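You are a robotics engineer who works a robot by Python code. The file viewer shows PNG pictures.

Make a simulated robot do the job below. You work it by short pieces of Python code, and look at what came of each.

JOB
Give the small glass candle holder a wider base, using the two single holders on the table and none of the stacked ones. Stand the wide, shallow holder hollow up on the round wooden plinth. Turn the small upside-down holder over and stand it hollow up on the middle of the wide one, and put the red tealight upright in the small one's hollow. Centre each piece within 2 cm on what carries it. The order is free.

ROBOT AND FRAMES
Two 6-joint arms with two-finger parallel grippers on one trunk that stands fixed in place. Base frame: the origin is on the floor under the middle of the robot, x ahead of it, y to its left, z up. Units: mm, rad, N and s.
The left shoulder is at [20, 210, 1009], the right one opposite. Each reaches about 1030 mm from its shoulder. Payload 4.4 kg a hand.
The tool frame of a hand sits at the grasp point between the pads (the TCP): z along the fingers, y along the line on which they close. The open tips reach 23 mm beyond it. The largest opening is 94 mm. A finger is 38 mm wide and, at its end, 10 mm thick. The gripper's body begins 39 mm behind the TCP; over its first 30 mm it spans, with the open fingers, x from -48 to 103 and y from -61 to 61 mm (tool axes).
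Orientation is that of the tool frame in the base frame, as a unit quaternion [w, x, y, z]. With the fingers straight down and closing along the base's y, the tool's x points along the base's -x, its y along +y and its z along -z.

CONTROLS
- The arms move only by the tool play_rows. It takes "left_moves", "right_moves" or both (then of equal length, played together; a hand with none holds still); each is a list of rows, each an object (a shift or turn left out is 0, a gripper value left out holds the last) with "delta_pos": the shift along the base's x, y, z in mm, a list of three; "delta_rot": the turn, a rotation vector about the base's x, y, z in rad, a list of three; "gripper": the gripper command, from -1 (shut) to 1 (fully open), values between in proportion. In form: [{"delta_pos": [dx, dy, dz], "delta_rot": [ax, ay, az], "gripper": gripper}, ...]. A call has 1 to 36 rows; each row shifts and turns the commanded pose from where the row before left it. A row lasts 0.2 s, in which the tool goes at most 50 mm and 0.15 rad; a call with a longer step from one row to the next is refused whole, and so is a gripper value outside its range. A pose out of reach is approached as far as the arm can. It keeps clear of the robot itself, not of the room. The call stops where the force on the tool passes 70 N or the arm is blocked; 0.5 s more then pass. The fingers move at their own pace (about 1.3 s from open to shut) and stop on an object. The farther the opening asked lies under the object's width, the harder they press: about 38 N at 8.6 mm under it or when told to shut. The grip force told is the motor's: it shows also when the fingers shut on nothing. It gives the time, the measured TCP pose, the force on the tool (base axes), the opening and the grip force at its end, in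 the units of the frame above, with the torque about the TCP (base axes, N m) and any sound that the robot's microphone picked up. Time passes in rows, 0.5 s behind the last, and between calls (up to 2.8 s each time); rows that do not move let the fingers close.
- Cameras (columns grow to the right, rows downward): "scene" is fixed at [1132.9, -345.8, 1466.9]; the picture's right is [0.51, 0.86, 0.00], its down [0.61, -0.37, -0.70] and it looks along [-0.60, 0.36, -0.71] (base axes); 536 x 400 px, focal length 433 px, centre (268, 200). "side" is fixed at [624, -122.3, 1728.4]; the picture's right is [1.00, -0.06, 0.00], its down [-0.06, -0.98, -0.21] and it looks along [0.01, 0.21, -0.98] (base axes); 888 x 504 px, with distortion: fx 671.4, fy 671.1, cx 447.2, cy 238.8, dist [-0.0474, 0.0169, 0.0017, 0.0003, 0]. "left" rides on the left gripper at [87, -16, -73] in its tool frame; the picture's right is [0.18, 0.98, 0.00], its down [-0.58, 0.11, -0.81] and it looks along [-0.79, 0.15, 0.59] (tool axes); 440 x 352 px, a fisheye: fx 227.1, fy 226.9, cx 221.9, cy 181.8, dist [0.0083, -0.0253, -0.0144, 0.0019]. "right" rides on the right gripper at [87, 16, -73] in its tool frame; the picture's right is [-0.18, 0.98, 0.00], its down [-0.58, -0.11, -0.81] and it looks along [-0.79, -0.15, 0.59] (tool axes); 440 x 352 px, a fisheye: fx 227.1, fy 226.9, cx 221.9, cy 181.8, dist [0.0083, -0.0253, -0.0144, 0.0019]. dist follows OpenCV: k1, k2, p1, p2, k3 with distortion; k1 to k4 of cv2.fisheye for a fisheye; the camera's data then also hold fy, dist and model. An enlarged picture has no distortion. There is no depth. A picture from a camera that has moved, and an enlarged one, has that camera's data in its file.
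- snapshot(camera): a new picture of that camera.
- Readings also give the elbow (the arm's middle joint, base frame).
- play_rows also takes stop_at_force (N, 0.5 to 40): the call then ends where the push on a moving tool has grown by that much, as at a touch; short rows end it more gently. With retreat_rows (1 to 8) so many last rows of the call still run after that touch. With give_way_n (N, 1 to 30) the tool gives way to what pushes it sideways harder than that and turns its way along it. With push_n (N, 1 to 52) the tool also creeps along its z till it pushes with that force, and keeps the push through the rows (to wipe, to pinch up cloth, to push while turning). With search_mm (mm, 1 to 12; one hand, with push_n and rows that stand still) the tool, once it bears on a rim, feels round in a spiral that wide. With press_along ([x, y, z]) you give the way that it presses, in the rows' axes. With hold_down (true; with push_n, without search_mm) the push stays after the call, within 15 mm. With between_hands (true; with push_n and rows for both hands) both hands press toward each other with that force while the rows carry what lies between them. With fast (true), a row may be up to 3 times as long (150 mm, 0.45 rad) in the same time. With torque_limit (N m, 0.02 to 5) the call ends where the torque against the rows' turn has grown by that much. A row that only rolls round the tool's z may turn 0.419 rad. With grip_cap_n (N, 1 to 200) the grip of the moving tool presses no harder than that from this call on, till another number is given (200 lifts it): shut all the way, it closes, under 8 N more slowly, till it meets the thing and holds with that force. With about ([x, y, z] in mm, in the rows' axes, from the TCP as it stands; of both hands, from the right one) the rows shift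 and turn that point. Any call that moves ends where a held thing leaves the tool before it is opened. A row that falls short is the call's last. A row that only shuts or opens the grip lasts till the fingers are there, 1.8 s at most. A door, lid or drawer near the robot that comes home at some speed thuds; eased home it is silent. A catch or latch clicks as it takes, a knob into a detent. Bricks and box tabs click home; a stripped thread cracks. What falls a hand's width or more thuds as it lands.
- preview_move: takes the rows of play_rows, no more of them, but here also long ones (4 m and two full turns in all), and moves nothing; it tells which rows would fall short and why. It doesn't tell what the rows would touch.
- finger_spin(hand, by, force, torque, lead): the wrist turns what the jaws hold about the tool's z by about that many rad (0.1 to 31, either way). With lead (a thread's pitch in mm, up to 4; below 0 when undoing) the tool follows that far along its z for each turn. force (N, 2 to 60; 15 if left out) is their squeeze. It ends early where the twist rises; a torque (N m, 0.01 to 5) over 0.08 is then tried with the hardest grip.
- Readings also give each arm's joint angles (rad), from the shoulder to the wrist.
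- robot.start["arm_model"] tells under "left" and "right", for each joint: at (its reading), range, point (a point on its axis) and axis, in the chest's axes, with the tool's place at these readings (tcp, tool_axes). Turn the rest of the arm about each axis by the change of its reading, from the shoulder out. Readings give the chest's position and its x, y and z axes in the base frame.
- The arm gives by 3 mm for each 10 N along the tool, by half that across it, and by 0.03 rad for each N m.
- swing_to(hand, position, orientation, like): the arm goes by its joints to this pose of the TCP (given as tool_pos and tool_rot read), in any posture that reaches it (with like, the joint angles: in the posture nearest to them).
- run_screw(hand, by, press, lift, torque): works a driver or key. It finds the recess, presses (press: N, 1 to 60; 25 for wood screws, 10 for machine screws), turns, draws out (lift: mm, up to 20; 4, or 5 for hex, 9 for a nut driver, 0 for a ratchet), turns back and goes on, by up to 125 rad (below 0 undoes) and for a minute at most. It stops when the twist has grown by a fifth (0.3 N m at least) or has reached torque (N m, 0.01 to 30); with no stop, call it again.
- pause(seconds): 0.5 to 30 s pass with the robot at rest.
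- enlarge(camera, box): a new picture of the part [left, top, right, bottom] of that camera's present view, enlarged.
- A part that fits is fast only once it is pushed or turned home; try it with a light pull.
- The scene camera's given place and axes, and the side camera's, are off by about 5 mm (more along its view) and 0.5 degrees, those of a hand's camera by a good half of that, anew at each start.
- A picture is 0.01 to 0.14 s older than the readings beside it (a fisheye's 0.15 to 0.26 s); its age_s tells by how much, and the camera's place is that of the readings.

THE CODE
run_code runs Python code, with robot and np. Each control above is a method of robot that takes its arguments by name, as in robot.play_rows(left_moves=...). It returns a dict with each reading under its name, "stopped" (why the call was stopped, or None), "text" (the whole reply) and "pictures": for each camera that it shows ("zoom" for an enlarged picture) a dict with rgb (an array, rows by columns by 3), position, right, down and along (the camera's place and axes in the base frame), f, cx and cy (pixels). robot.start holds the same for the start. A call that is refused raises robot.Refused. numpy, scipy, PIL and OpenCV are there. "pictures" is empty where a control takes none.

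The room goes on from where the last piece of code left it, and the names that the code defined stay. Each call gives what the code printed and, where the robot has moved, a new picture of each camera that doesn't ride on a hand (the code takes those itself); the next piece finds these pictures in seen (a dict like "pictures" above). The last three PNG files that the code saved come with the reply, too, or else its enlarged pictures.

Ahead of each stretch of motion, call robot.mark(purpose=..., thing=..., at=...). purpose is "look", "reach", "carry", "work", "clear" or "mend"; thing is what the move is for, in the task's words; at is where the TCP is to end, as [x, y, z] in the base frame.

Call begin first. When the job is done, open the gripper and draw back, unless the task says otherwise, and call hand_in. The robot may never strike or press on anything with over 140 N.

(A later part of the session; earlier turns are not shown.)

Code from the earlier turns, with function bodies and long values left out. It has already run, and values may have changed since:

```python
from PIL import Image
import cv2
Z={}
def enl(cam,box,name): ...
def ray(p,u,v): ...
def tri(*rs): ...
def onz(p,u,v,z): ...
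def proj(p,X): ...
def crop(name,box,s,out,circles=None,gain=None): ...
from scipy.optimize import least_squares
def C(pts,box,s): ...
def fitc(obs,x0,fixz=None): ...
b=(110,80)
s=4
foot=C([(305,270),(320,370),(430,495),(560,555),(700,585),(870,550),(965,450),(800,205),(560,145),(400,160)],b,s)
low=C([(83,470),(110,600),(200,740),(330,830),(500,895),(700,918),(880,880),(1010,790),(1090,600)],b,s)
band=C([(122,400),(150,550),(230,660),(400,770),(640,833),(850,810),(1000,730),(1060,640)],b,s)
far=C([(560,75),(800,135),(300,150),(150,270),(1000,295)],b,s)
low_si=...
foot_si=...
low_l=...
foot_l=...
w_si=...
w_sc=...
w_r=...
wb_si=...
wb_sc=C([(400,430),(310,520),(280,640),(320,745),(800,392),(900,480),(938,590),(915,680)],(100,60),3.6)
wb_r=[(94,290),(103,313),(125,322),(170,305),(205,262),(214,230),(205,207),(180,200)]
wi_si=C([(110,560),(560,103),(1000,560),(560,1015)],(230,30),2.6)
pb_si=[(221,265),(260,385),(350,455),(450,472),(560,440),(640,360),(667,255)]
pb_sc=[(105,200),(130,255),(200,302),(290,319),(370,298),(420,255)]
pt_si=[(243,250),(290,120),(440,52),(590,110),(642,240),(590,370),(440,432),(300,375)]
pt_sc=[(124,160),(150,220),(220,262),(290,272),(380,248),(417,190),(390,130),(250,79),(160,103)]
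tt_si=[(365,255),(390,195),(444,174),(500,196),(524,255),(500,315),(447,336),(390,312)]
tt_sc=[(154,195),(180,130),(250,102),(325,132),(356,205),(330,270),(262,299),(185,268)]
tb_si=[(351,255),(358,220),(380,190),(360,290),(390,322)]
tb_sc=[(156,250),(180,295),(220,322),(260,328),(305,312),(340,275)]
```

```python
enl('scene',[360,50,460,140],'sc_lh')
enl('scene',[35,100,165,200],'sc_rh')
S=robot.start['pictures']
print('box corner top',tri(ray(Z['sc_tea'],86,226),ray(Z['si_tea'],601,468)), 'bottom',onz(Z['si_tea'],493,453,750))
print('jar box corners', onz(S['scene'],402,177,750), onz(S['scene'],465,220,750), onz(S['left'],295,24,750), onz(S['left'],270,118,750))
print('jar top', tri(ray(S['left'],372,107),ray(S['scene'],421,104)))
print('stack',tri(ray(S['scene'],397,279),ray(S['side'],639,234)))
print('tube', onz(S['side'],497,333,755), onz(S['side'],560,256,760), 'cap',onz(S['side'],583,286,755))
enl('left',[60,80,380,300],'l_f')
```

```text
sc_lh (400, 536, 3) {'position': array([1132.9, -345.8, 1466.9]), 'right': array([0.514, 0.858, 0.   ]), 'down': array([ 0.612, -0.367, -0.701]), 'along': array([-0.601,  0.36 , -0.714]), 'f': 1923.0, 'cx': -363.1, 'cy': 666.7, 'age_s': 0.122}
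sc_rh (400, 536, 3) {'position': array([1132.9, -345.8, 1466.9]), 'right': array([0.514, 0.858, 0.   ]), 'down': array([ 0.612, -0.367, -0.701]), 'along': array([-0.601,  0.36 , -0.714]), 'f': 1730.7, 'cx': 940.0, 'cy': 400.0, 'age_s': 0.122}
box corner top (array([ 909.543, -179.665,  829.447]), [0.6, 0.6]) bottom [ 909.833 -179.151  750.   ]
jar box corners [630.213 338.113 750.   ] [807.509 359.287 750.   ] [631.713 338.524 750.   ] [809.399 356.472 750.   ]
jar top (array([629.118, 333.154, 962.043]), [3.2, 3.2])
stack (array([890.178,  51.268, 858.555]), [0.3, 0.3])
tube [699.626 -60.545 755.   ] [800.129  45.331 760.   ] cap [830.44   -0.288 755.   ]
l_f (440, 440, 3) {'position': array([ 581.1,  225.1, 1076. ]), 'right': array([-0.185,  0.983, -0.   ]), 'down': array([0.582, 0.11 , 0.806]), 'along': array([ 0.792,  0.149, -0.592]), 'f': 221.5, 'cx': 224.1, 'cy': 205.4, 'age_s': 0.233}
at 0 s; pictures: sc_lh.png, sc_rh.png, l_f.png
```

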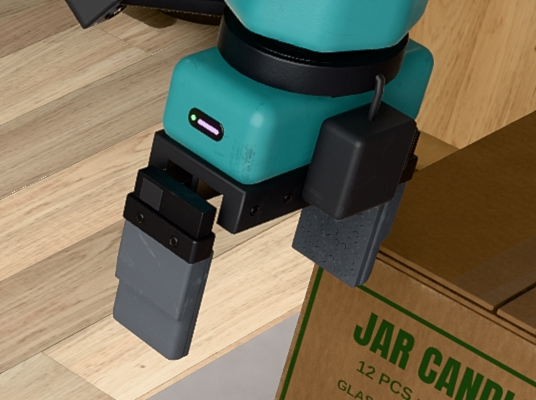

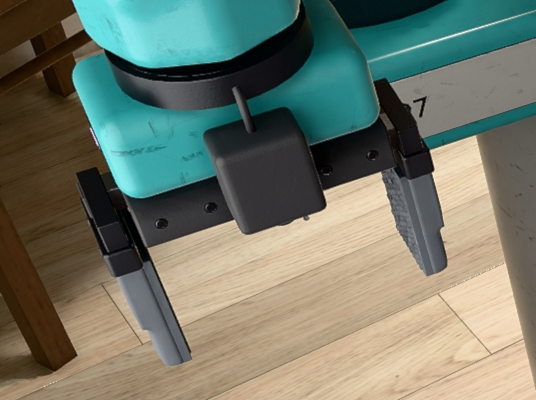

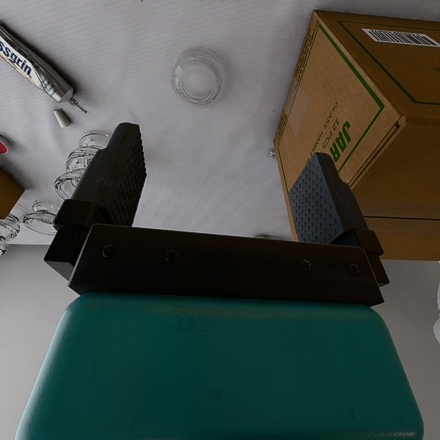

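```python
from scipy.spatial.transform import Rotation as Ro, Slerp
def q2R(q): return Ro.from_quat([q[1],q[2],q[3],q[0]])
def finger_lines(pos,R,w):
    L=[]
    for s in (-1,1):
        c=[np.array([x,s*(w/2+y),23.]) for x,y in ((-19,0),(19,0),(19,10),(-19,10))]
        for i in range(4):
            L.append((c[i],c[(i+1)%4])); L.append((c[i],c[i]-[0,0,23]))
    return [(pos+R.apply(a),pos+R.apply(b)) for a,b in L]
def overlay(p,out,lines=(),circles=(),s=2,gain=None):
    a=np.array(Image.fromarray(p['rgb']).resize((int(p['rgb'].shape[1]*s),int(p['rgb'].shape[0]*s)),Image.BICUBIC))
    if gain: a=np.ascontiguousarray(np.clip((a.astype(float)-np.median(a))*gain+128,0,255).astype(np.uint8))
    for A,B in lines:
        uv=proj(p,np.linspace(A,B,6))*s
        cv2.polylines(a,[np.round(uv).astype(np.int32)],False,(255,255,0),1)
    for c in circles:
        cen,r,col=c[:3]; R=c[3] if len(c)>3 else Ro.identity()
        t=np.linspace(0,2*np.pi,73)
        uv=proj(p,np.array(cen)+R.apply(np.stack([r*np.cos(t),r*np.sin(t),0*t],1)))*s
        for q in uv: cv2.circle(a,(int(round(q[0])),int(round(q[1]))),1,col,-1)
    Image.fromarray(a).save(out)
st=robot.start
FL=finger_lines(np.array(st['left_tool_pos']),q2R(st['left_tool_rot']),94)
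FR=finger_lines(np.array(st['right_tool_pos']),q2R(st['right_tool_rot']),94)
enl('side',[430,60,530,130],'si_lh')
overlay(Z['sc_lh'],'a.png',FL); overlay(Z['si_lh'],'b.png',FL,s=1); overlay(Z['l_f'],'c.png',FL,s=2.5)
AM=st['arm_model']; CH=np.array(st['chest position'])
def fk(h,q,allp=False):
    m=AM[h]; R=Ro.identity(); t=np.zeros(3); P=[]
    for i in range(7):
        ax=np.array(m['axis'][i]); p=np.array(m['point'][i]); P.append(R.apply(p)+t+CH)
        Ri=Ro.from_rotvec(ax*(q[i]-m['at'][i]))
        t=t+R.apply(p-Ri.apply(p)); R=R*Ri
    pos=R.apply(m['tcp'])+t+CH; Rt=R*Ro.from_matrix(np.array(m['tool_axes']).T)
    return (pos,Rt,P) if allp else (pos,Rt)
IDX=[0,1,3,4,5,6]
def ik(h,pos,R,q0):
    rg=np.array(AM[h]['range'])[IDX]
    def full(x):
        q=np.zeros(7); q[IDX]=x; return q
    def res(x):
        p,r=fk(h,full(x)); return np.r_[p-pos,200*(r*R.inv()).as_rotvec()]
    s=least_squares(res,np.clip(np.array(q0)[IDX],rg[:,0]+1e-3,rg[:,1]-1e-3),bounds=(rg[:,0],rg[:,1]))
    return full(s.x),np.linalg.norm(s.fun)
DOWN=q2R([0,0,1,0])
def RZ(d): return Ro.from_euler('z',d,degrees=True)
def RX(d): return Ro.from_euler('x',d,degrees=True)
def RY(d): return Ro.from_euler('y',d,degrees=True)
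qL=st['left_joint angles'];qR=st['right_joint angles']
for x in (500,600,680):
  for z in (950,1050):
    print(x,z,'L',ik('left',np.array([x,70,z]),RX(-90)*DOWN,qL),'R',ik('right',np.array([x,30,z]),RX(90)*RZ(-90)*DOWN,qR))
for t in (0,15,20,30,40):
    print(t,ik('right',np.array([899,-133,765])-23*(RY(-t)*DOWN).apply([0,0,1]),RY(-t)*DOWN,qR))
```

```text
si_lh (505, 888, 3) {'position': array([ 624. , -122.3, 1728.4]), 'right': array([ 0.998, -0.061,  0.   ]), 'down': array([-0.06 , -0.977, -0.206]), 'along': array([ 0.013,  0.206, -0.979]), 'f': 4782.7, 'cx': 209.4, 'cy': 1281.4, 'age_s': 0.11}
500 950 L (array([ 0.082,  0.773,  0.   ,  1.944,  1.349,  1.286, -1.128]), np.float64(1.133597910449195e-12)) R (array([-0.087,  0.845,  0.   ,  1.93 ,  1.521,  1.214,  0.39 ]), np.float64(3.3811556975205468e-12))
500 1050 L (array([ 0.011,  0.577,  0.   ,  1.949,  1.354,  1.294, -0.927]), np.float64(7.339786533584924e-13)) R (array([-0.158,  0.65 ,  0.   ,  1.936,  1.512,  1.192,  0.595]), np.float64(1.1195075006128006e-12))
600 950 L (array([ 0.063,  0.869,  0.   ,  1.634,  1.308,  1.328, -0.911]), np.float64(3.843559240265981e-13)) R (array([-0.082,  0.93 ,  0.   ,  1.621,  1.436,  1.237,  0.629]), np.float64(8.875422561234678e-13))
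600 1050 L (array([ 0.005,  0.706,  0.   ,  1.639,  1.312,  1.332, -0.743]), np.float64(5.926387710843529e-13)) R (array([-0.142,  0.767,  0.   ,  1.626,  1.426,  1.222,  0.799]), np.float64(1.9905255454605313e-13))
680 950 L (array([ 0.052,  0.973,  0.   ,  1.348,  1.277,  1.371, -0.73 ]), np.float64(4.1599887466671695e-13)) R (array([-0.079,  1.027,  0.   ,  1.336,  1.373,  1.27 ,  0.823]), np.float64(3.815703287165942e-13))
680 1050 L (array([ 0.001,  0.829,  0.   ,  1.353,  1.28 ,  1.373, -0.583]), np.float64(4.757369462726263e-13)) R (array([-0.131,  0.884,  0.   ,  1.342,  1.362,  1.259,  0.972]), np.float64(5.543905538012562e-13))
0 (array([-0.142,  1.561,  0.   ,  0.268, -0.371,  1.29 ,  0.226]), np.float64(26.66333095259222))
15 (array([-0.141,  1.394,  0.   ,  0.685, -0.486,  0.895,  0.37 ]), np.float64(3.212147479236311e-12))
20 (array([-0.136,  1.326,  0.   ,  0.874, -0.595,  0.711,  0.486]), np.float64(3.06307625028504e-13))
30 (array([-0.106,  1.24 ,  0.   ,  1.165, -1.046,  0.414,  0.923]), np.float64(2.1743266839610318e-13))
40 (array([-0.02 ,  1.203,  0.   ,  1.326, -1.943,  0.3  ,  1.743]), np.float64(2.053048664016549e-12))
at 0 s; pictures: a.png, b.png, c.png
```

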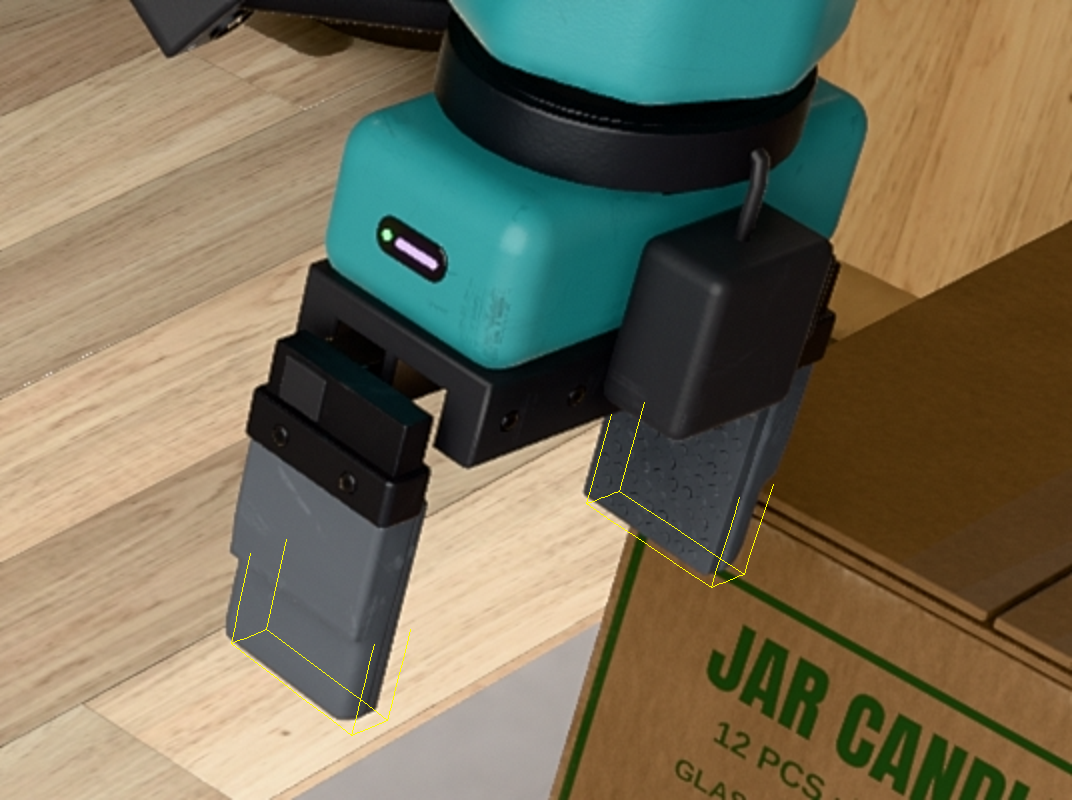

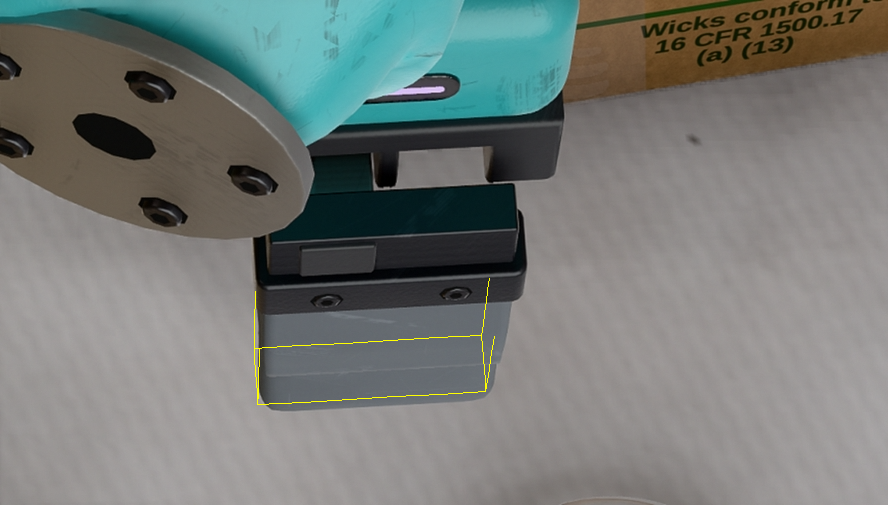

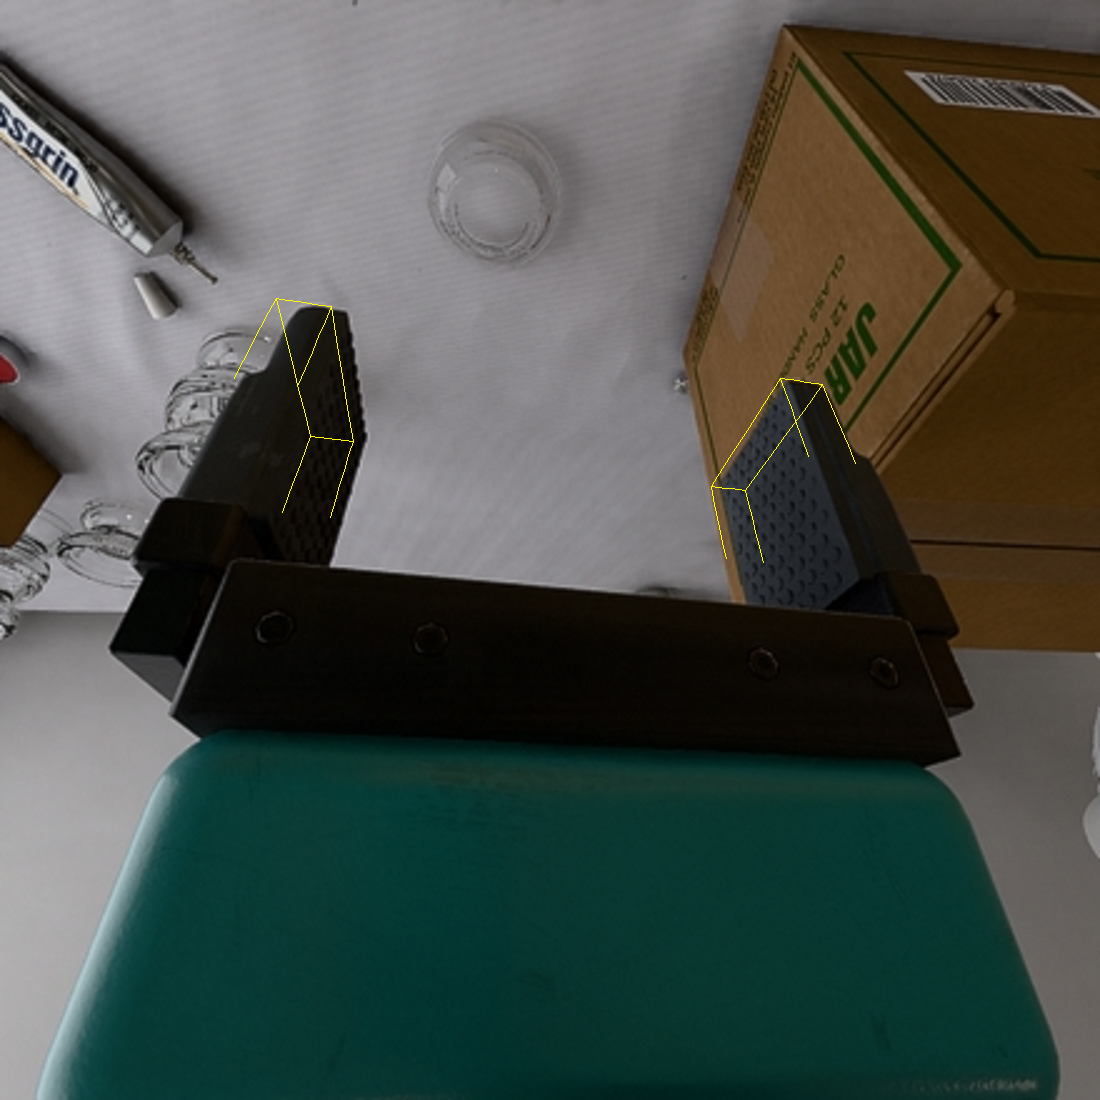

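```python
from scipy.interpolate import CubicSpline
CMD={h:[np.array(st[h+'_tool_pos'],float),q2R(st[h+'_tool_rot'])] for h in ('left','right')}
LAST=st
def g(w): return float(np.clip(w/47.-1,-1,1))
def bez(P,t):
    P=[np.array(p,float) for p in P]
    while len(P)>1: P=[(1-t)*a+t*b for a,b in zip(P[:-1],P[1:])]
    return P[0]
def sm(t): t=np.clip(t,0,1); return t*t*(3-2*t)
def plan(h,pts,R=None,n=None,v=42,w=0.13,rspan=(0,1),start=None):
    p0,R0=start or CMD[h]; R=R0 if R is None else R
    P=[p0]+list(pts); tt=np.linspace(0,1,300); X=np.array([bez(P,t) for t in tt])
    s=np.r_[0,np.cumsum(np.linalg.norm(np.diff(X,axis=0),axis=1))]+tt*1e-6; rv=(R*R0.inv()).as_rotvec()
    def prof(u,a=0.25):
        if u<a: return u*u/(2*a*(1-a))
        if u>1-a: return 1-(1-u)**2/(2*a*(1-a))
        return (u-a/2)/(1-a)
    def mk(n):
        out=[]
        for i in range(n+1):
            f=prof(i/n); t=np.interp(f*s[-1],s,tt)
            fr=np.clip((f-rspan[0])/(rspan[1]-rspan[0]),0,1)
            out.append((bez(P,t),Ro.from_rotvec(rv*fr)*R0))
        return out
    if n: return mk(n)
    for n in range(2,80):
        o=mk(n)
        if all(np.linalg.norm(b[0]-a[0])<=v and (b[1]*a[1].inv()).magnitude()<=w for a,b in zip(o[:-1],o[1:])): return o
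def rows(o,grip=None,at=0):
    r=[{'delta_pos':(b[0]-a[0]).tolist(),'delta_rot':(b[1]*a[1].inv()).as_rotvec().tolist()} for a,b in zip(o[:-1],o[1:])]
    if grip is not None: r[at]['gripper']=grip
    return r
def show(r,hs=('left','right')):
    print('t',r['clock'],'stopped',r['stopped'])
    for h in hs:
        print(h,'pos',r[h+'_tool_pos'],'cmd',CMD[h][0],'roterr',(q2R(r[h+'_tool_rot'])*CMD[h][1].inv()).as_rotvec(),'F',r[h+'_force'],'T',r[h+'_torque'],'w',r[h+'_gripper_width'],'gf',r[h+'_grasp_force'])
    for k in r:
        if 'sound' in k: print(k,r[k])
def play(left=None,right=None,**kw):
    global LAST
    a={}
    if left: a['left_moves']=left
    if right: a['right_moves']=right
    r=robot.play_rows(**a,**kw); LAST=r
    for h,rw in (('left',left),('right',right)):
        if not rw: continue
        if r['stopped']: CMD[h]=[np.array(r[h+'_tool_pos'],float),q2R(r[h+'_tool_rot'])]
        else:
            for x in rw:
                CMD[h][0]=CMD[h][0]+np.array(x.get('delta_pos',[0,0,0])); CMD[h][1]=Ro.from_rotvec(x.get('delta_rot',[0,0,0]))*CMD[h][1]
    show(r,[h for h,rw in (('left',left),('right',right)) if rw]); return r
def pose(h): return np.array(LAST[h+'_tool_pos'],float),q2R(LAST[h+'_tool_rot'])
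Rw=RY(-15)*RZ(90)*DOWN
W=np.array([606,-138.5,750.])
Gw=W+[-43.3,0,39]
pre=Gw-40*Rw.apply([0,0,1])
o=plan('left',[pre-110*Rw.apply([0,0,1])+[0,20,0],pre],Rw,rspan=(0,0.92))
rw=rows(o,g(36),3)
print(len(rw)); pv=robot.preview_move(left_moves=rw); print(pv['text'])
q=qL
for p,R in o[::3]+[o[-1]]:
    q,e=ik('left',p,R,q); print(p,q,round(e,2),fk('left',q,True)[2][5])
```

```text
18
left hand would fall short: row 14, 15, 18 (row 14: joint 6 at its end (1 is at the shoulder); short by 11.0 mm and 0.052 rad; another posture of the arm reaches the last pose)
[ 669.7  240.1 1003.5] [-0.146  0.648  0.     1.597 -0.417  0.992  0.394] 0.0 [ 669.7    240.065 1180.5  ]
[657.309 209.457 997.357] [-0.187  0.638  0.     1.664 -0.418  0.93   0.577] 0.0 [ 654.206  212.159 1174.309]
[624.146 125.338 978.11 ] [-0.308  0.636  0.     1.823 -0.463  0.759  1.117] 0.0 [ 611.046  133.334 1154.444]
[590.255  34.173 951.516] [-0.445  0.68   0.     1.956 -0.616  0.59   1.801] 0.0 [ 564.98    43.674 1126.444]
[561.188 -54.819 914.326] [-0.567  0.781  0.     2.028 -0.901  0.487  2.598] 0.0 [ 524.136  -48.464 1087.288]
[ 547.748 -125.42   857.914] [-0.65   0.945  0.     1.926 -0.895  0.504  3.002] 17.47 [ 519.57  -125.987 1035.214]
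[ 552.347 -138.5    827.637] [-0.645  1.014  0.     1.879 -0.895  0.492  3.002] 20.93 [ 527.886 -139.694 1005.771]
[ 552.347 -138.5    827.637] [-0.645  1.014  0.     1.879 -0.895  0.492  3.002] 20.93 [ 527.886 -139.694 1005.771]
at 0 s; pictures: scene, side
```

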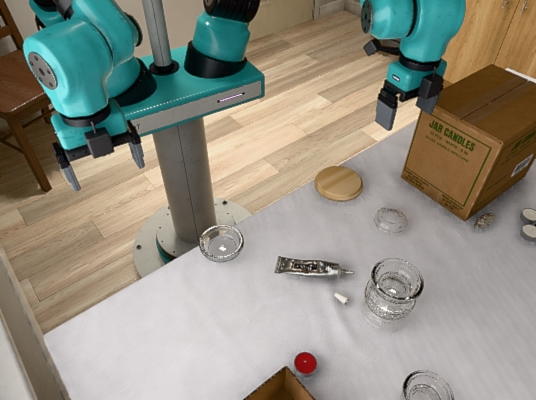

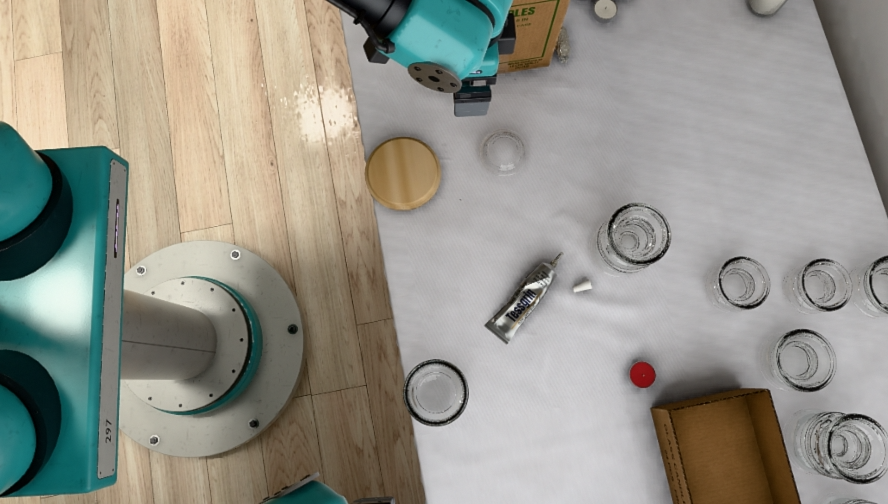

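```python
Rw=RZ(45)*RX(-15)*DOWN
Gw=W+RZ(45).apply([0,43.3,39])
pre=Gw-36*Rw.apply([0,0,1])
o=plan('left',[pre-90*Rw.apply([0,0,1])+[10,10,0],pre],Rw,rspan=(0,0.92))
rw=rows(o,g(36),3)
pv=robot.preview_move(left_moves=rw); print(len(rw),pv['text'],pv.keys())
q=qL; ok=True
for p,R in o[::3]+[o[-1]]:
    q,e=ik('left',p,R,q); print(p,q,round(e,2),fk('left',q,True)[2][5]); ok&=e<0.1
if ok and 'would fall short' not in pv['text']:
    robot.mark(purpose='reach',thing='wide, shallow holder',at=Gw.tolist())
    r=play(left=rw); print(r['text'])
    p=enl('left',[100,40,340,240],'l1'); 
    circ=[(W+[0,0,26.8],46,(255,0,0)),(W+[0,0,27],39.7,(0,255,0)),(W+[0,0,8],28,(0,0,255))]
    overlay(p,'a.png',finger_lines(*pose('left'),r['left_gripper_width']),circ,s=2.5)
    p=enl('scene',[167,170,277,275],'s1'); overlay(p,'b.png',finger_lines(*pose('left'),r['left_gripper_width']),circ)
```

```text
13 every row is in reach dict_keys(['stopped', 'text', 'every row is in reach', 'pictures'])
[ 669.7  240.1 1003.5] [-0.146  0.648  0.     1.597 -0.417  0.992  0.394] 0.0 [ 669.7    240.065 1180.5  ]
[651.791 187.228 987.316] [-0.211  0.649  0.     1.69  -0.402  0.893  0.596] 0.0 [ 648.583  193.786 1164.165]
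[614.61   74.268 947.215] [-0.357  0.695  0.     1.846 -0.417  0.66   1.064] 0.0 [ 601.953   93.417 1122.721]
[581.631 -34.699 893.794] [-0.492  0.806  0.     1.957 -0.612  0.407  1.68 ] 0.0 [ 556.644   -5.943 1066.646]
[568.481 -99.1   829.836] [-0.513  0.944  0.     2.007 -1.145  0.254  2.388] 0.0 [ 536.09   -66.727 1000.808]
[ 568.794 -101.294  823.773] [-0.508  0.956  0.     2.006 -1.185  0.249  2.425] 0.0 [536.402 -68.92  994.746]
t 3.0 stopped None
left pos [568.2, -100.6, 825.2] cmd [ 568.794 -101.294  823.773] roterr [0.001 0.001 0.001] F [-0.6, -0.4, 0.2] T [0.0, 0.01, 0.01] w 36.2 gf 0.1
clock: 3.0
left_tool_pos: [568.2, -100.6, 825.2]
left_tool_rot: [0.05, -0.38, 0.916, -0.12]
left_force: [-0.6, -0.4, 0.2]
left_torque: [0.0, 0.01, 0.01]
left_gripper_width: 36.2
left_grasp_force: 0.1
left_joint angles: [-0.51, 0.951, 0.0, 2.012, -1.192, 0.25, 2.433]
left_elbow: [374.2, 106.5, 1302.5]
right_tool_pos: [542.2, -295.0, 1011.5]
right_tool_rot: [0.0, 0.0, 1.0, 0.0]
right_force: [0.1, 0.0, -0.5]
right_torque: [-0.01, -0.03, 0.01]
right_gripper_width: 94.1
right_grasp_force: 0.1
right_joint angles: [-0.084, 0.382, 0.0, 2.012, -0.478, 0.838, 0.422]
right_elbow: [232.1, -333.9, 1409.5]
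left joints allow a turn about the tool's z of: [5.411, -0.524]
chest position: [-0.4, 0.4, 1009.1]
chest axes: [[1.0, 0.0, 0.0], [0.0, 1.0, 0.0], [0.0, 0.0, 1.0]]
l1 (440, 440, 3) {'position': array([ 503.1, -160.4,  899.9]), 'right': array([-0.801,  0.542, -0.256]), 'down': array([0.189, 0.633, 0.75 ]), 'along': array([ 0.568,  0.552, -0.61 ]), 'f': 313.6, 'cx': 224.4, 'cy': 304.8, 'age_s': 0.245}
s1 (400, 536, 3) {'position': array([1132.9, -345.8, 1466.9]), 'right': array([0.514, 0.858, 0.   ]), 'down': array([ 0.612, -0.367, -0.701]), 'along': array([-0.601,  0.36 , -0.714]), 'f': 1648.3, 'cx': 443.2, 'cy': 114.3, 'age_s': 0.1}
at 3 s; pictures: scene, side, a.png, s1.png, b.png
```

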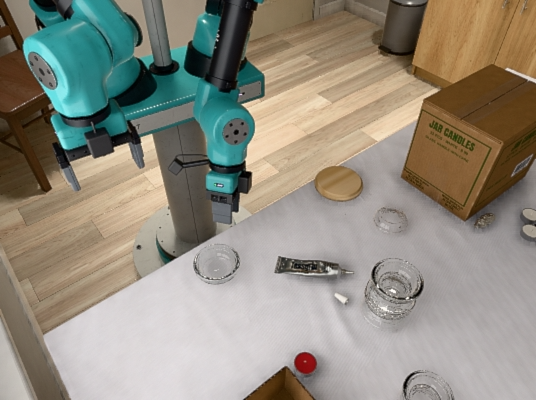

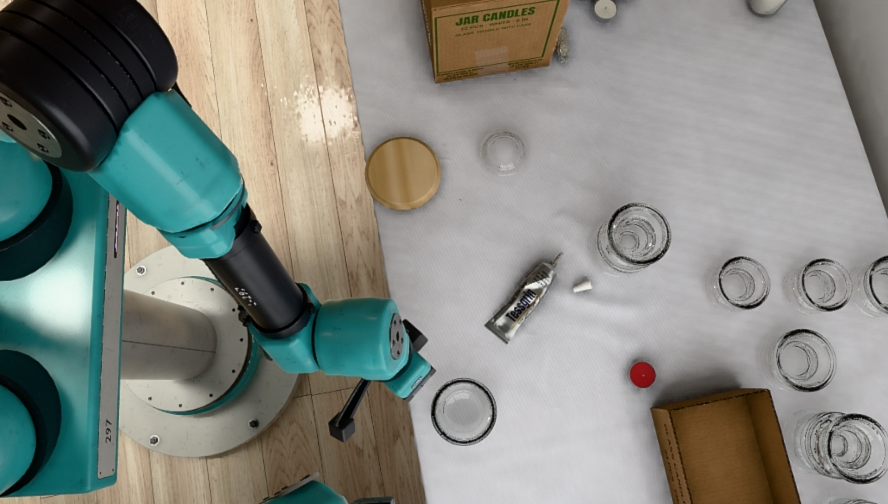

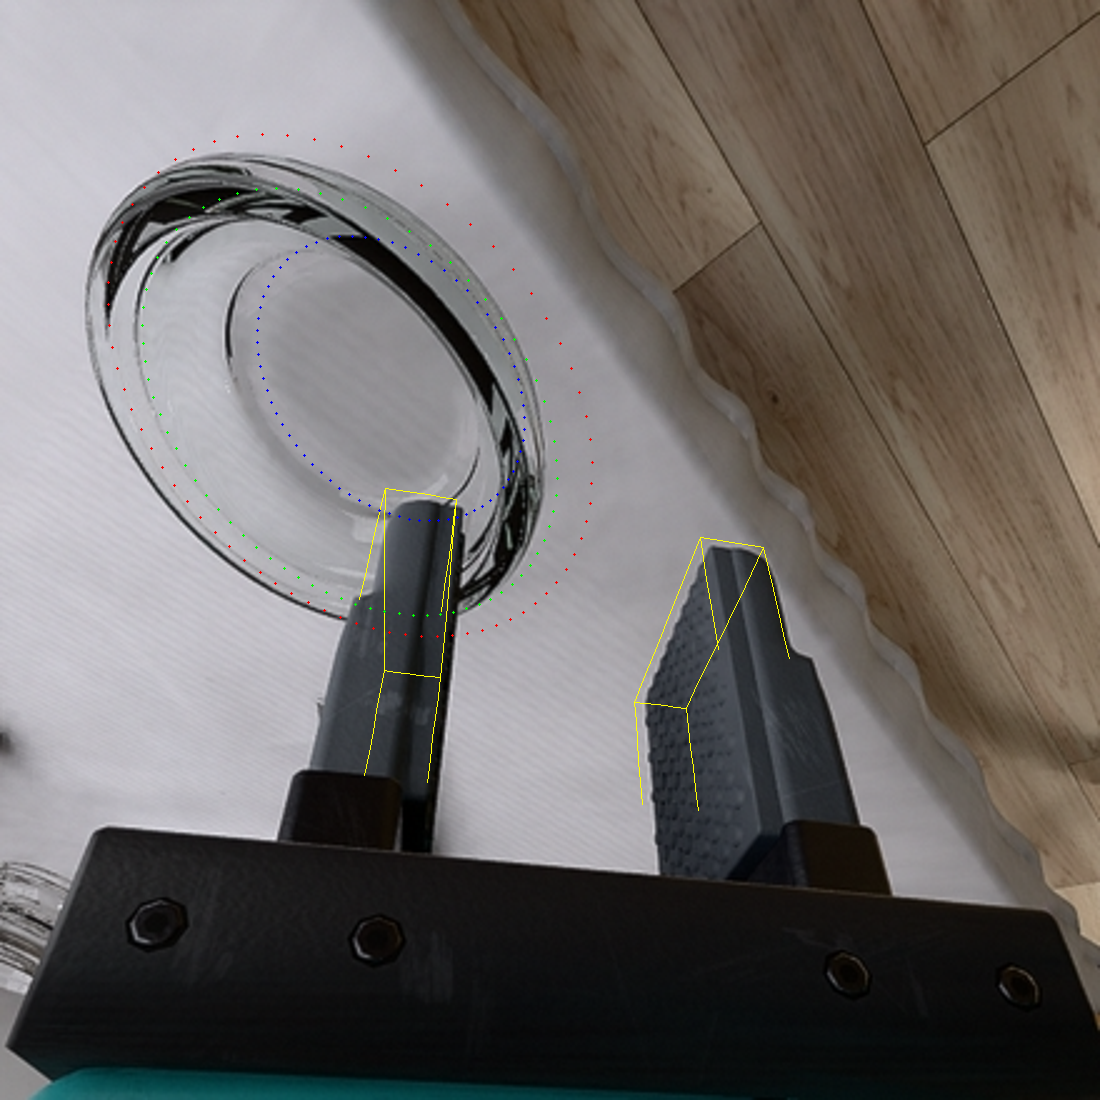

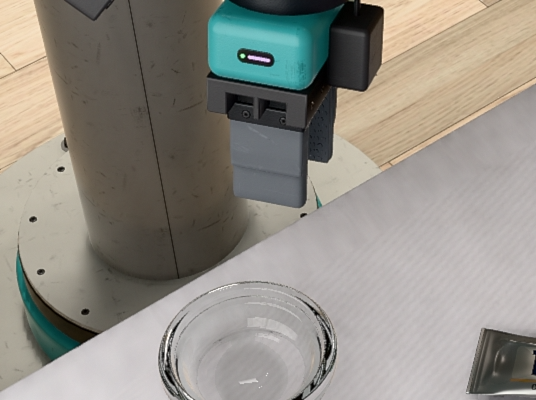

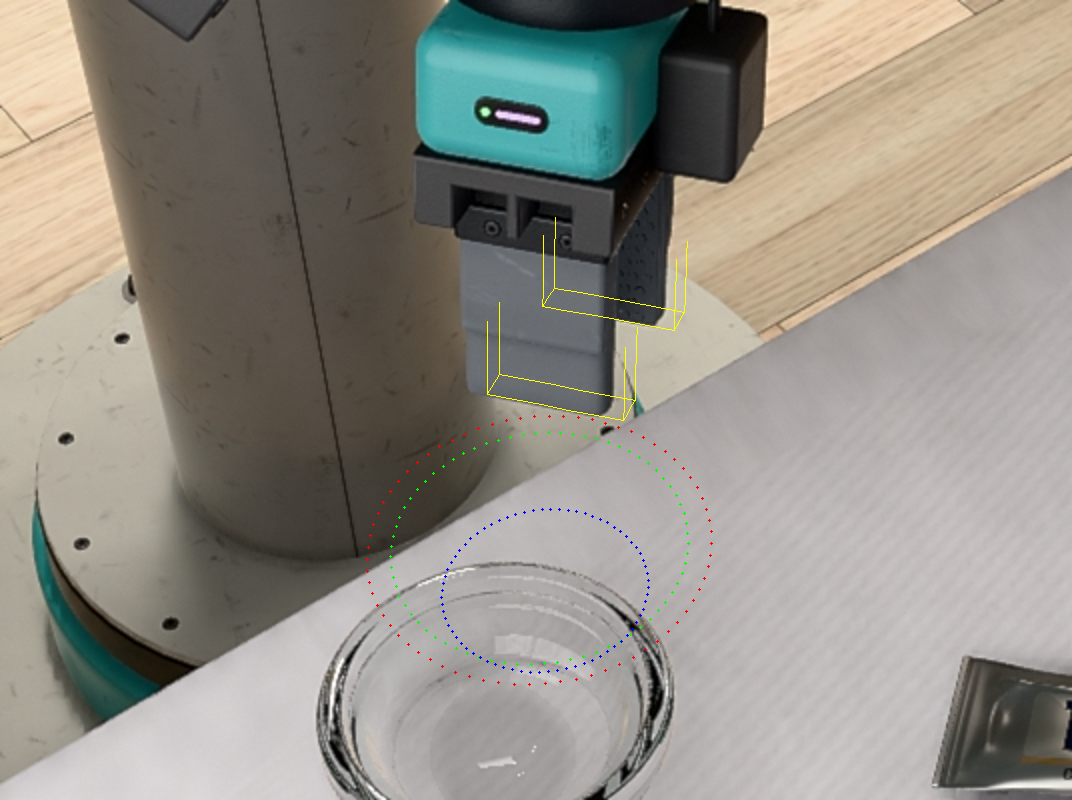

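```python
r=robot.snapshot(camera='side'); print(r['text'])
enl('side',[414,369,514,453],'si_w2'); enl('scene',[182,234,252,294],'sc_w2'); enl('left',[70,30,230,190],'l_w2')
```

```text
taken
si_w2 (505, 888, 3) {'position': array([ 624. , -122.3, 1728.4]), 'right': array([ 0.998, -0.061,  0.   ]), 'down': array([-0.06 , -0.977, -0.206]), 'along': array([ 0.013,  0.206, -0.979]), 'f': 4000.3, 'cx': 343.5, 'cy': -776.8, 'age_s': 0.122}
sc_w2 (400, 536, 3) {'position': array([1132.9, -345.8, 1466.9]), 'right': array([0.514, 0.858, 0.   ]), 'down': array([ 0.612, -0.367, -0.701]), 'along': array([-0.601,  0.36 , -0.714]), 'f': 2884.4, 'cx': 608.0, 'cy': -226.7, 'age_s': 0.1}
l_w2 (440, 440, 3) {'position': array([ 503.1, -160.4,  899.9]), 'right': array([-0.801,  0.542, -0.256]), 'down': array([0.189, 0.633, 0.75 ]), 'along': array([ 0.568,  0.552, -0.61 ]), 'f': 409.0, 'cx': 422.2, 'cy': 422.2, 'age_s': 0.245}
at 3 s; pictures: si_w2.png, sc_w2.png, l_w2.png
```

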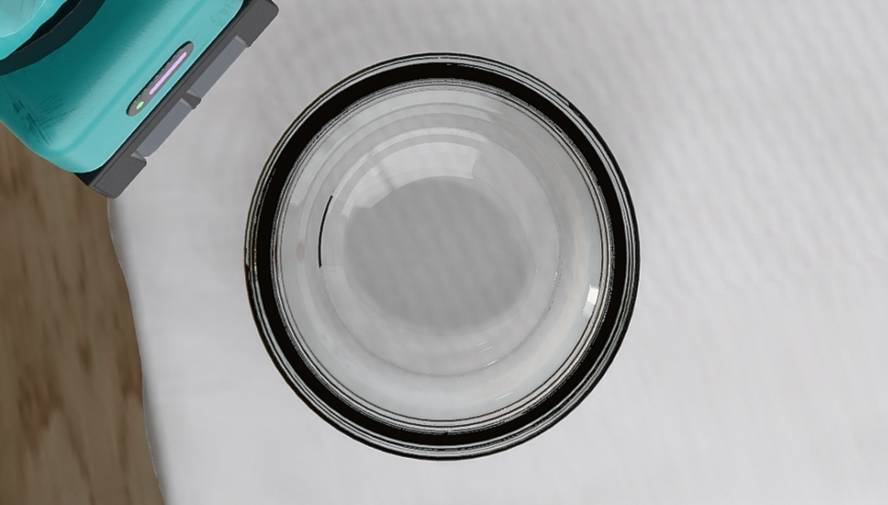

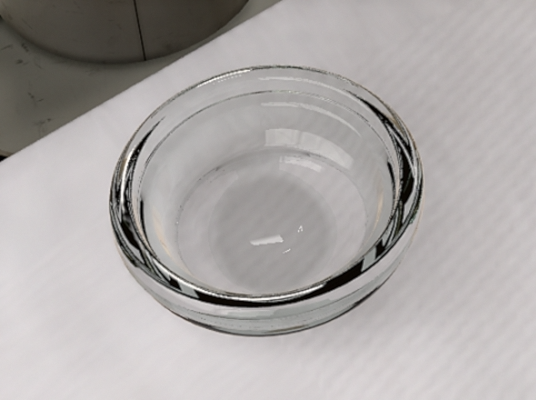

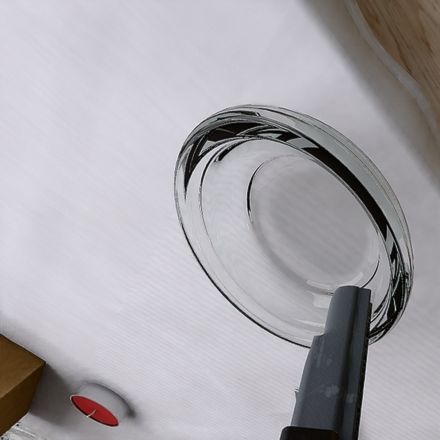

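```python
a=[(244,255),(270,155),(340,82),(442,52),(545,82),(615,160),(640,257),(612,360),(545,431),(442,461),(340,431),(270,358)]
b=[(109,205),(125,150),(180,91),(275,65),(360,87),(408,135),(423,190),(116,245),(417,225)]
c=[(174,185),(190,135),(240,106),(190,245),(240,305),(300,342),(400,315),(413,270)]
for n,pts in (('si_w2',a),('sc_w2',b),('l_w2',c)):
    for z in (765,777): print(n,z,fitc([(Z[n],pts)],[640,-160,750,45],z))
print(tri(ray(Z['l_w2'],86,415),ray(Z['si_tea'],452,261)))
r=robot.snapshot(camera='right'); Image.fromarray(r['pictures']['right']['rgb']).resize((880,704)).save('a.png')
r=robot.snapshot(camera='left'); Image.fromarray(r['pictures']['left']['rgb']).resize((880,704)).save('b.png')
```

```text
si_w2 765 (array([ 644.264, -166.837, 1750.295,   46.174]), np.float64(0.12))
si_w2 777 (array([ 644.011, -166.282,  746.45 ,   45.599]), np.float64(0.12))
sc_w2 765 (array([ 638.748, -168.71 ,  742.205,   46.835]), np.float64(0.5))
sc_w2 777 (array([ 647.196, -171.737, 3749.496,   46.034]), np.float64(0.49))
l_w2 765 (array([ 621.947, -140.781,  742.201,   47.514]), np.float64(0.66))
l_w2 777 (array([ 611.375, -142.527, 1749.086,   43.287]), np.float64(0.6))
(array([ 900.739, -131.507,  765.834]), [2.3, 2.3])
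at 3 s; pictures: a.png, b.png
```

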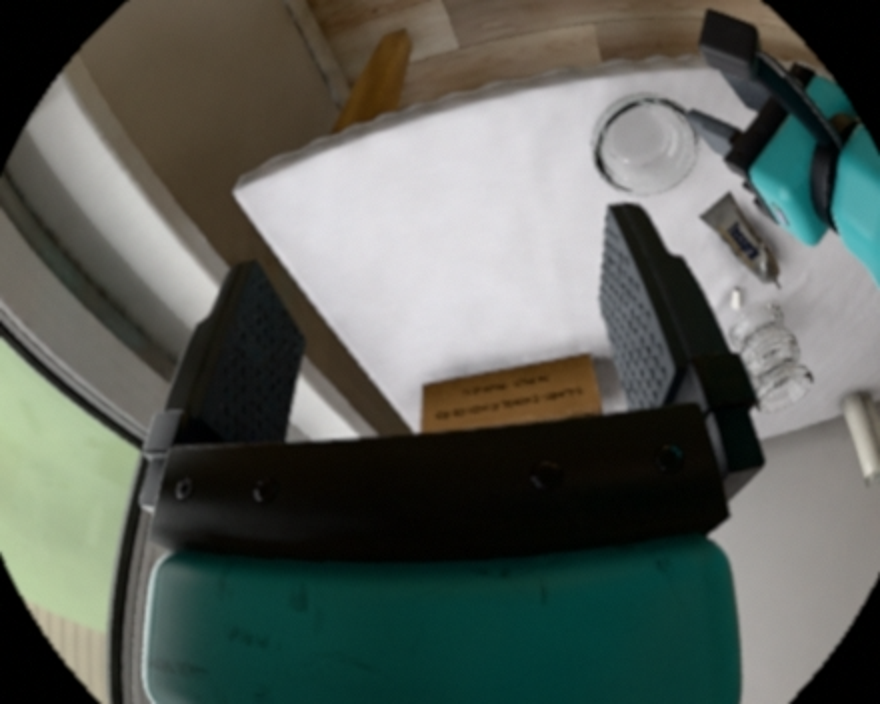

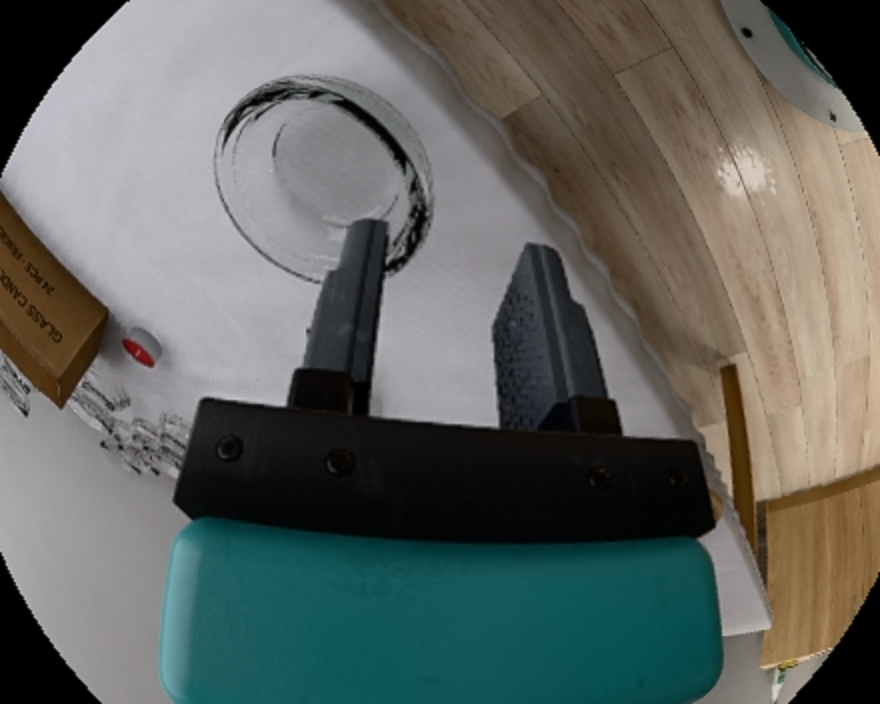

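```python
r=robot.pause(seconds=1.0); LAST=r; show(r)
enl('side',[414,369,534,473],'si_w2'); enl('scene',[172,230,262,310],'sc_w2'); enl('left',[50,30,210,190],'l_w2')
```

```text
t 4.1 stopped None
left pos [568.4, -100.1, 825.3] cmd [ 568.794 -101.294  823.773] roterr [-0.001 -0.     0.001] F [-0.5, 0.0, -0.2] T [-0.01, -0.03, 0.04] w 36.2 gf 0.1
right pos [542.2, -295.0, 1011.5] cmd [ 542.2 -295.  1011.5] roterr [0. 0. 0.] F [-0.5, -0.1, 0.0] T [-0.01, 0.03, 0.01] w 94.1 gf 0.0
si_w2 (505, 888, 3) {'position': array([ 624. , -122.3, 1728.4]), 'right': array([ 0.998, -0.061,  0.   ]), 'down': array([-0.06 , -0.977, -0.206]), 'along': array([ 0.013,  0.206, -0.979]), 'f': 3227.9, 'cx': 314.4, 'cy': -626.8, 'age_s': 0.117}
sc_w2 (400, 536, 3) {'position': array([1132.9, -345.8, 1466.9]), 'right': array([0.514, 0.858, 0.   ]), 'down': array([ 0.612, -0.367, -0.701]), 'along': array([-0.601,  0.36 , -0.714]), 'f': 2163.3, 'cx': 523.0, 'cy': -150.0, 'age_s': 0.096}
l_w2 (440, 440, 3) {'position': array([ 503.3, -159.9,  900.1]), 'right': array([-0.801,  0.542, -0.256]), 'down': array([0.189, 0.634, 0.75 ]), 'along': array([ 0.569,  0.552, -0.61 ]), 'f': 350.8, 'cx': 458.2, 'cy': 414.4, 'age_s': 0.241}
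at 4 s; pictures: scene, side, si_w2.png, sc_w2.png, l_w2.png
```

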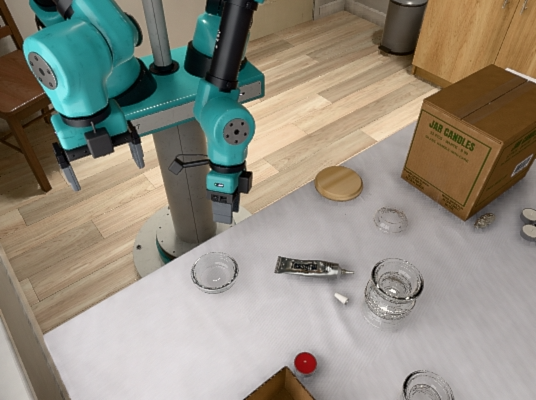

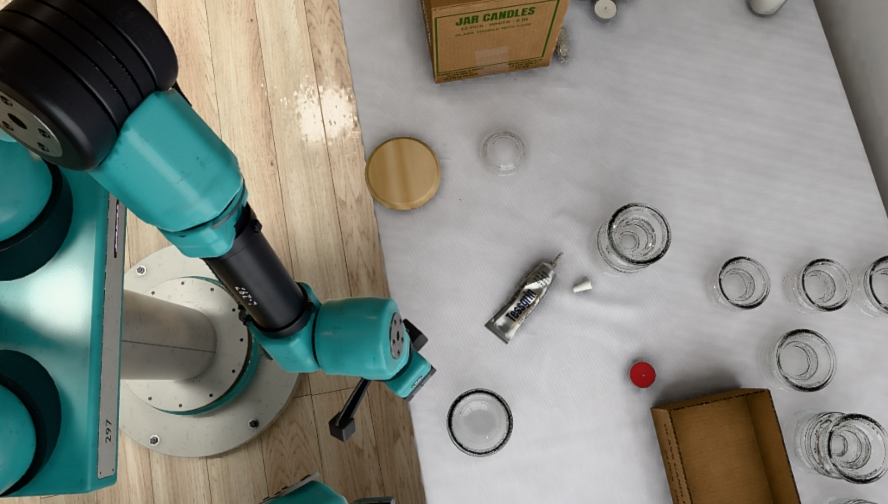

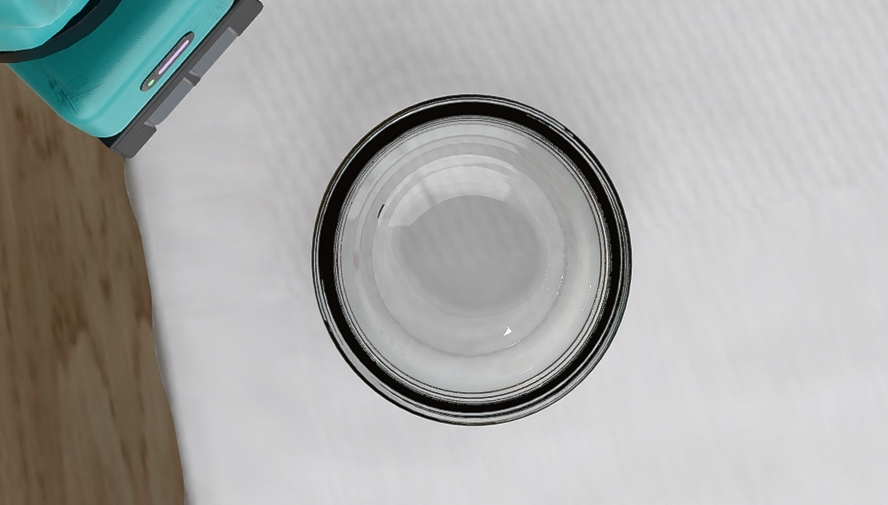

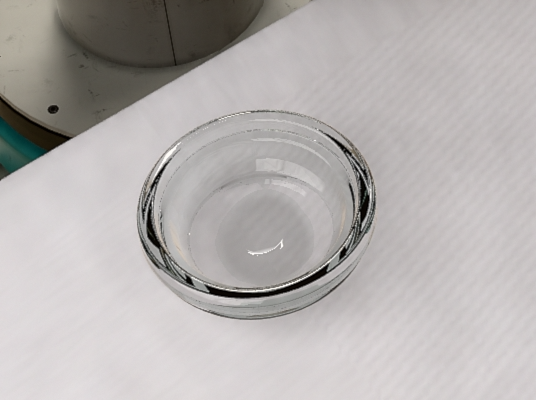

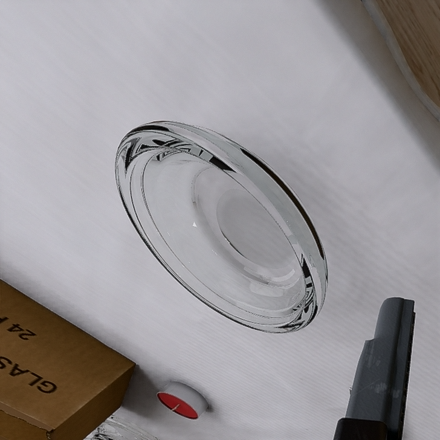

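```python
a=[(312,260),(472,94),(632,260),(472,426)]
b=[(137,215),(152,170),(200,126),(265,110),(330,128),(365,163),(377,203),(143,248),(372,230)]
c=[(115,165),(125,135),(160,121),(130,218),(165,268),(220,315),(278,333),(315,318),(328,283)]
for n,pts in (('si_w2',a),('sc_w2',b),('l_w2',c)):
    for z in (770,774,777,780): print(n,z,fitc([(Z[n],pts)],[665,-180,750,45],z))
crop('l_w2',(100,105,345,350),4.5,'a.png',gain=1.5)
```

```text
si_w2 770 (array([ 665.6  , -182.666,  750.   ,   45.946]), np.float64(0.05))
si_w2 774 (array([ 665.427, -182.415,  750.   ,   45.755]), np.float64(0.05))
si_w2 777 (array([ 665.297, -182.226,  750.   ,   45.611]), np.float64(0.05))
si_w2 780 (array([ 665.166, -182.037,  753.981,   45.467]), np.float64(0.05))
sc_w2 770 (array([ 659.19 , -182.476,  750.093,   46.317]), np.float64(0.35))
sc_w2 774 (array([ 661.909, -183.413,  750.   ,   46.051]), np.float64(0.35))
sc_w2 777 (array([ 663.948, -184.116,  750.   ,   45.851]), np.float64(0.35))
sc_w2 780 (array([ 665.987, -184.819,  750.062,   45.652]), np.float64(0.35))
l_w2 770 (array([ 669.416, -176.213,  750.   ,   47.993]), np.float64(1.19))
l_w2 774 (array([ 664.308, -175.712,  749.751,   46.517]), np.float64(1.16))
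l_w2 777 (array([ 660.478, -175.335, 1769.363,   45.411]), np.float64(1.13))
l_w2 780 (array([ 656.647, -174.959,  718.765,   44.304]), np.float64(1.1))
at 4 s; pictures: a.png
```

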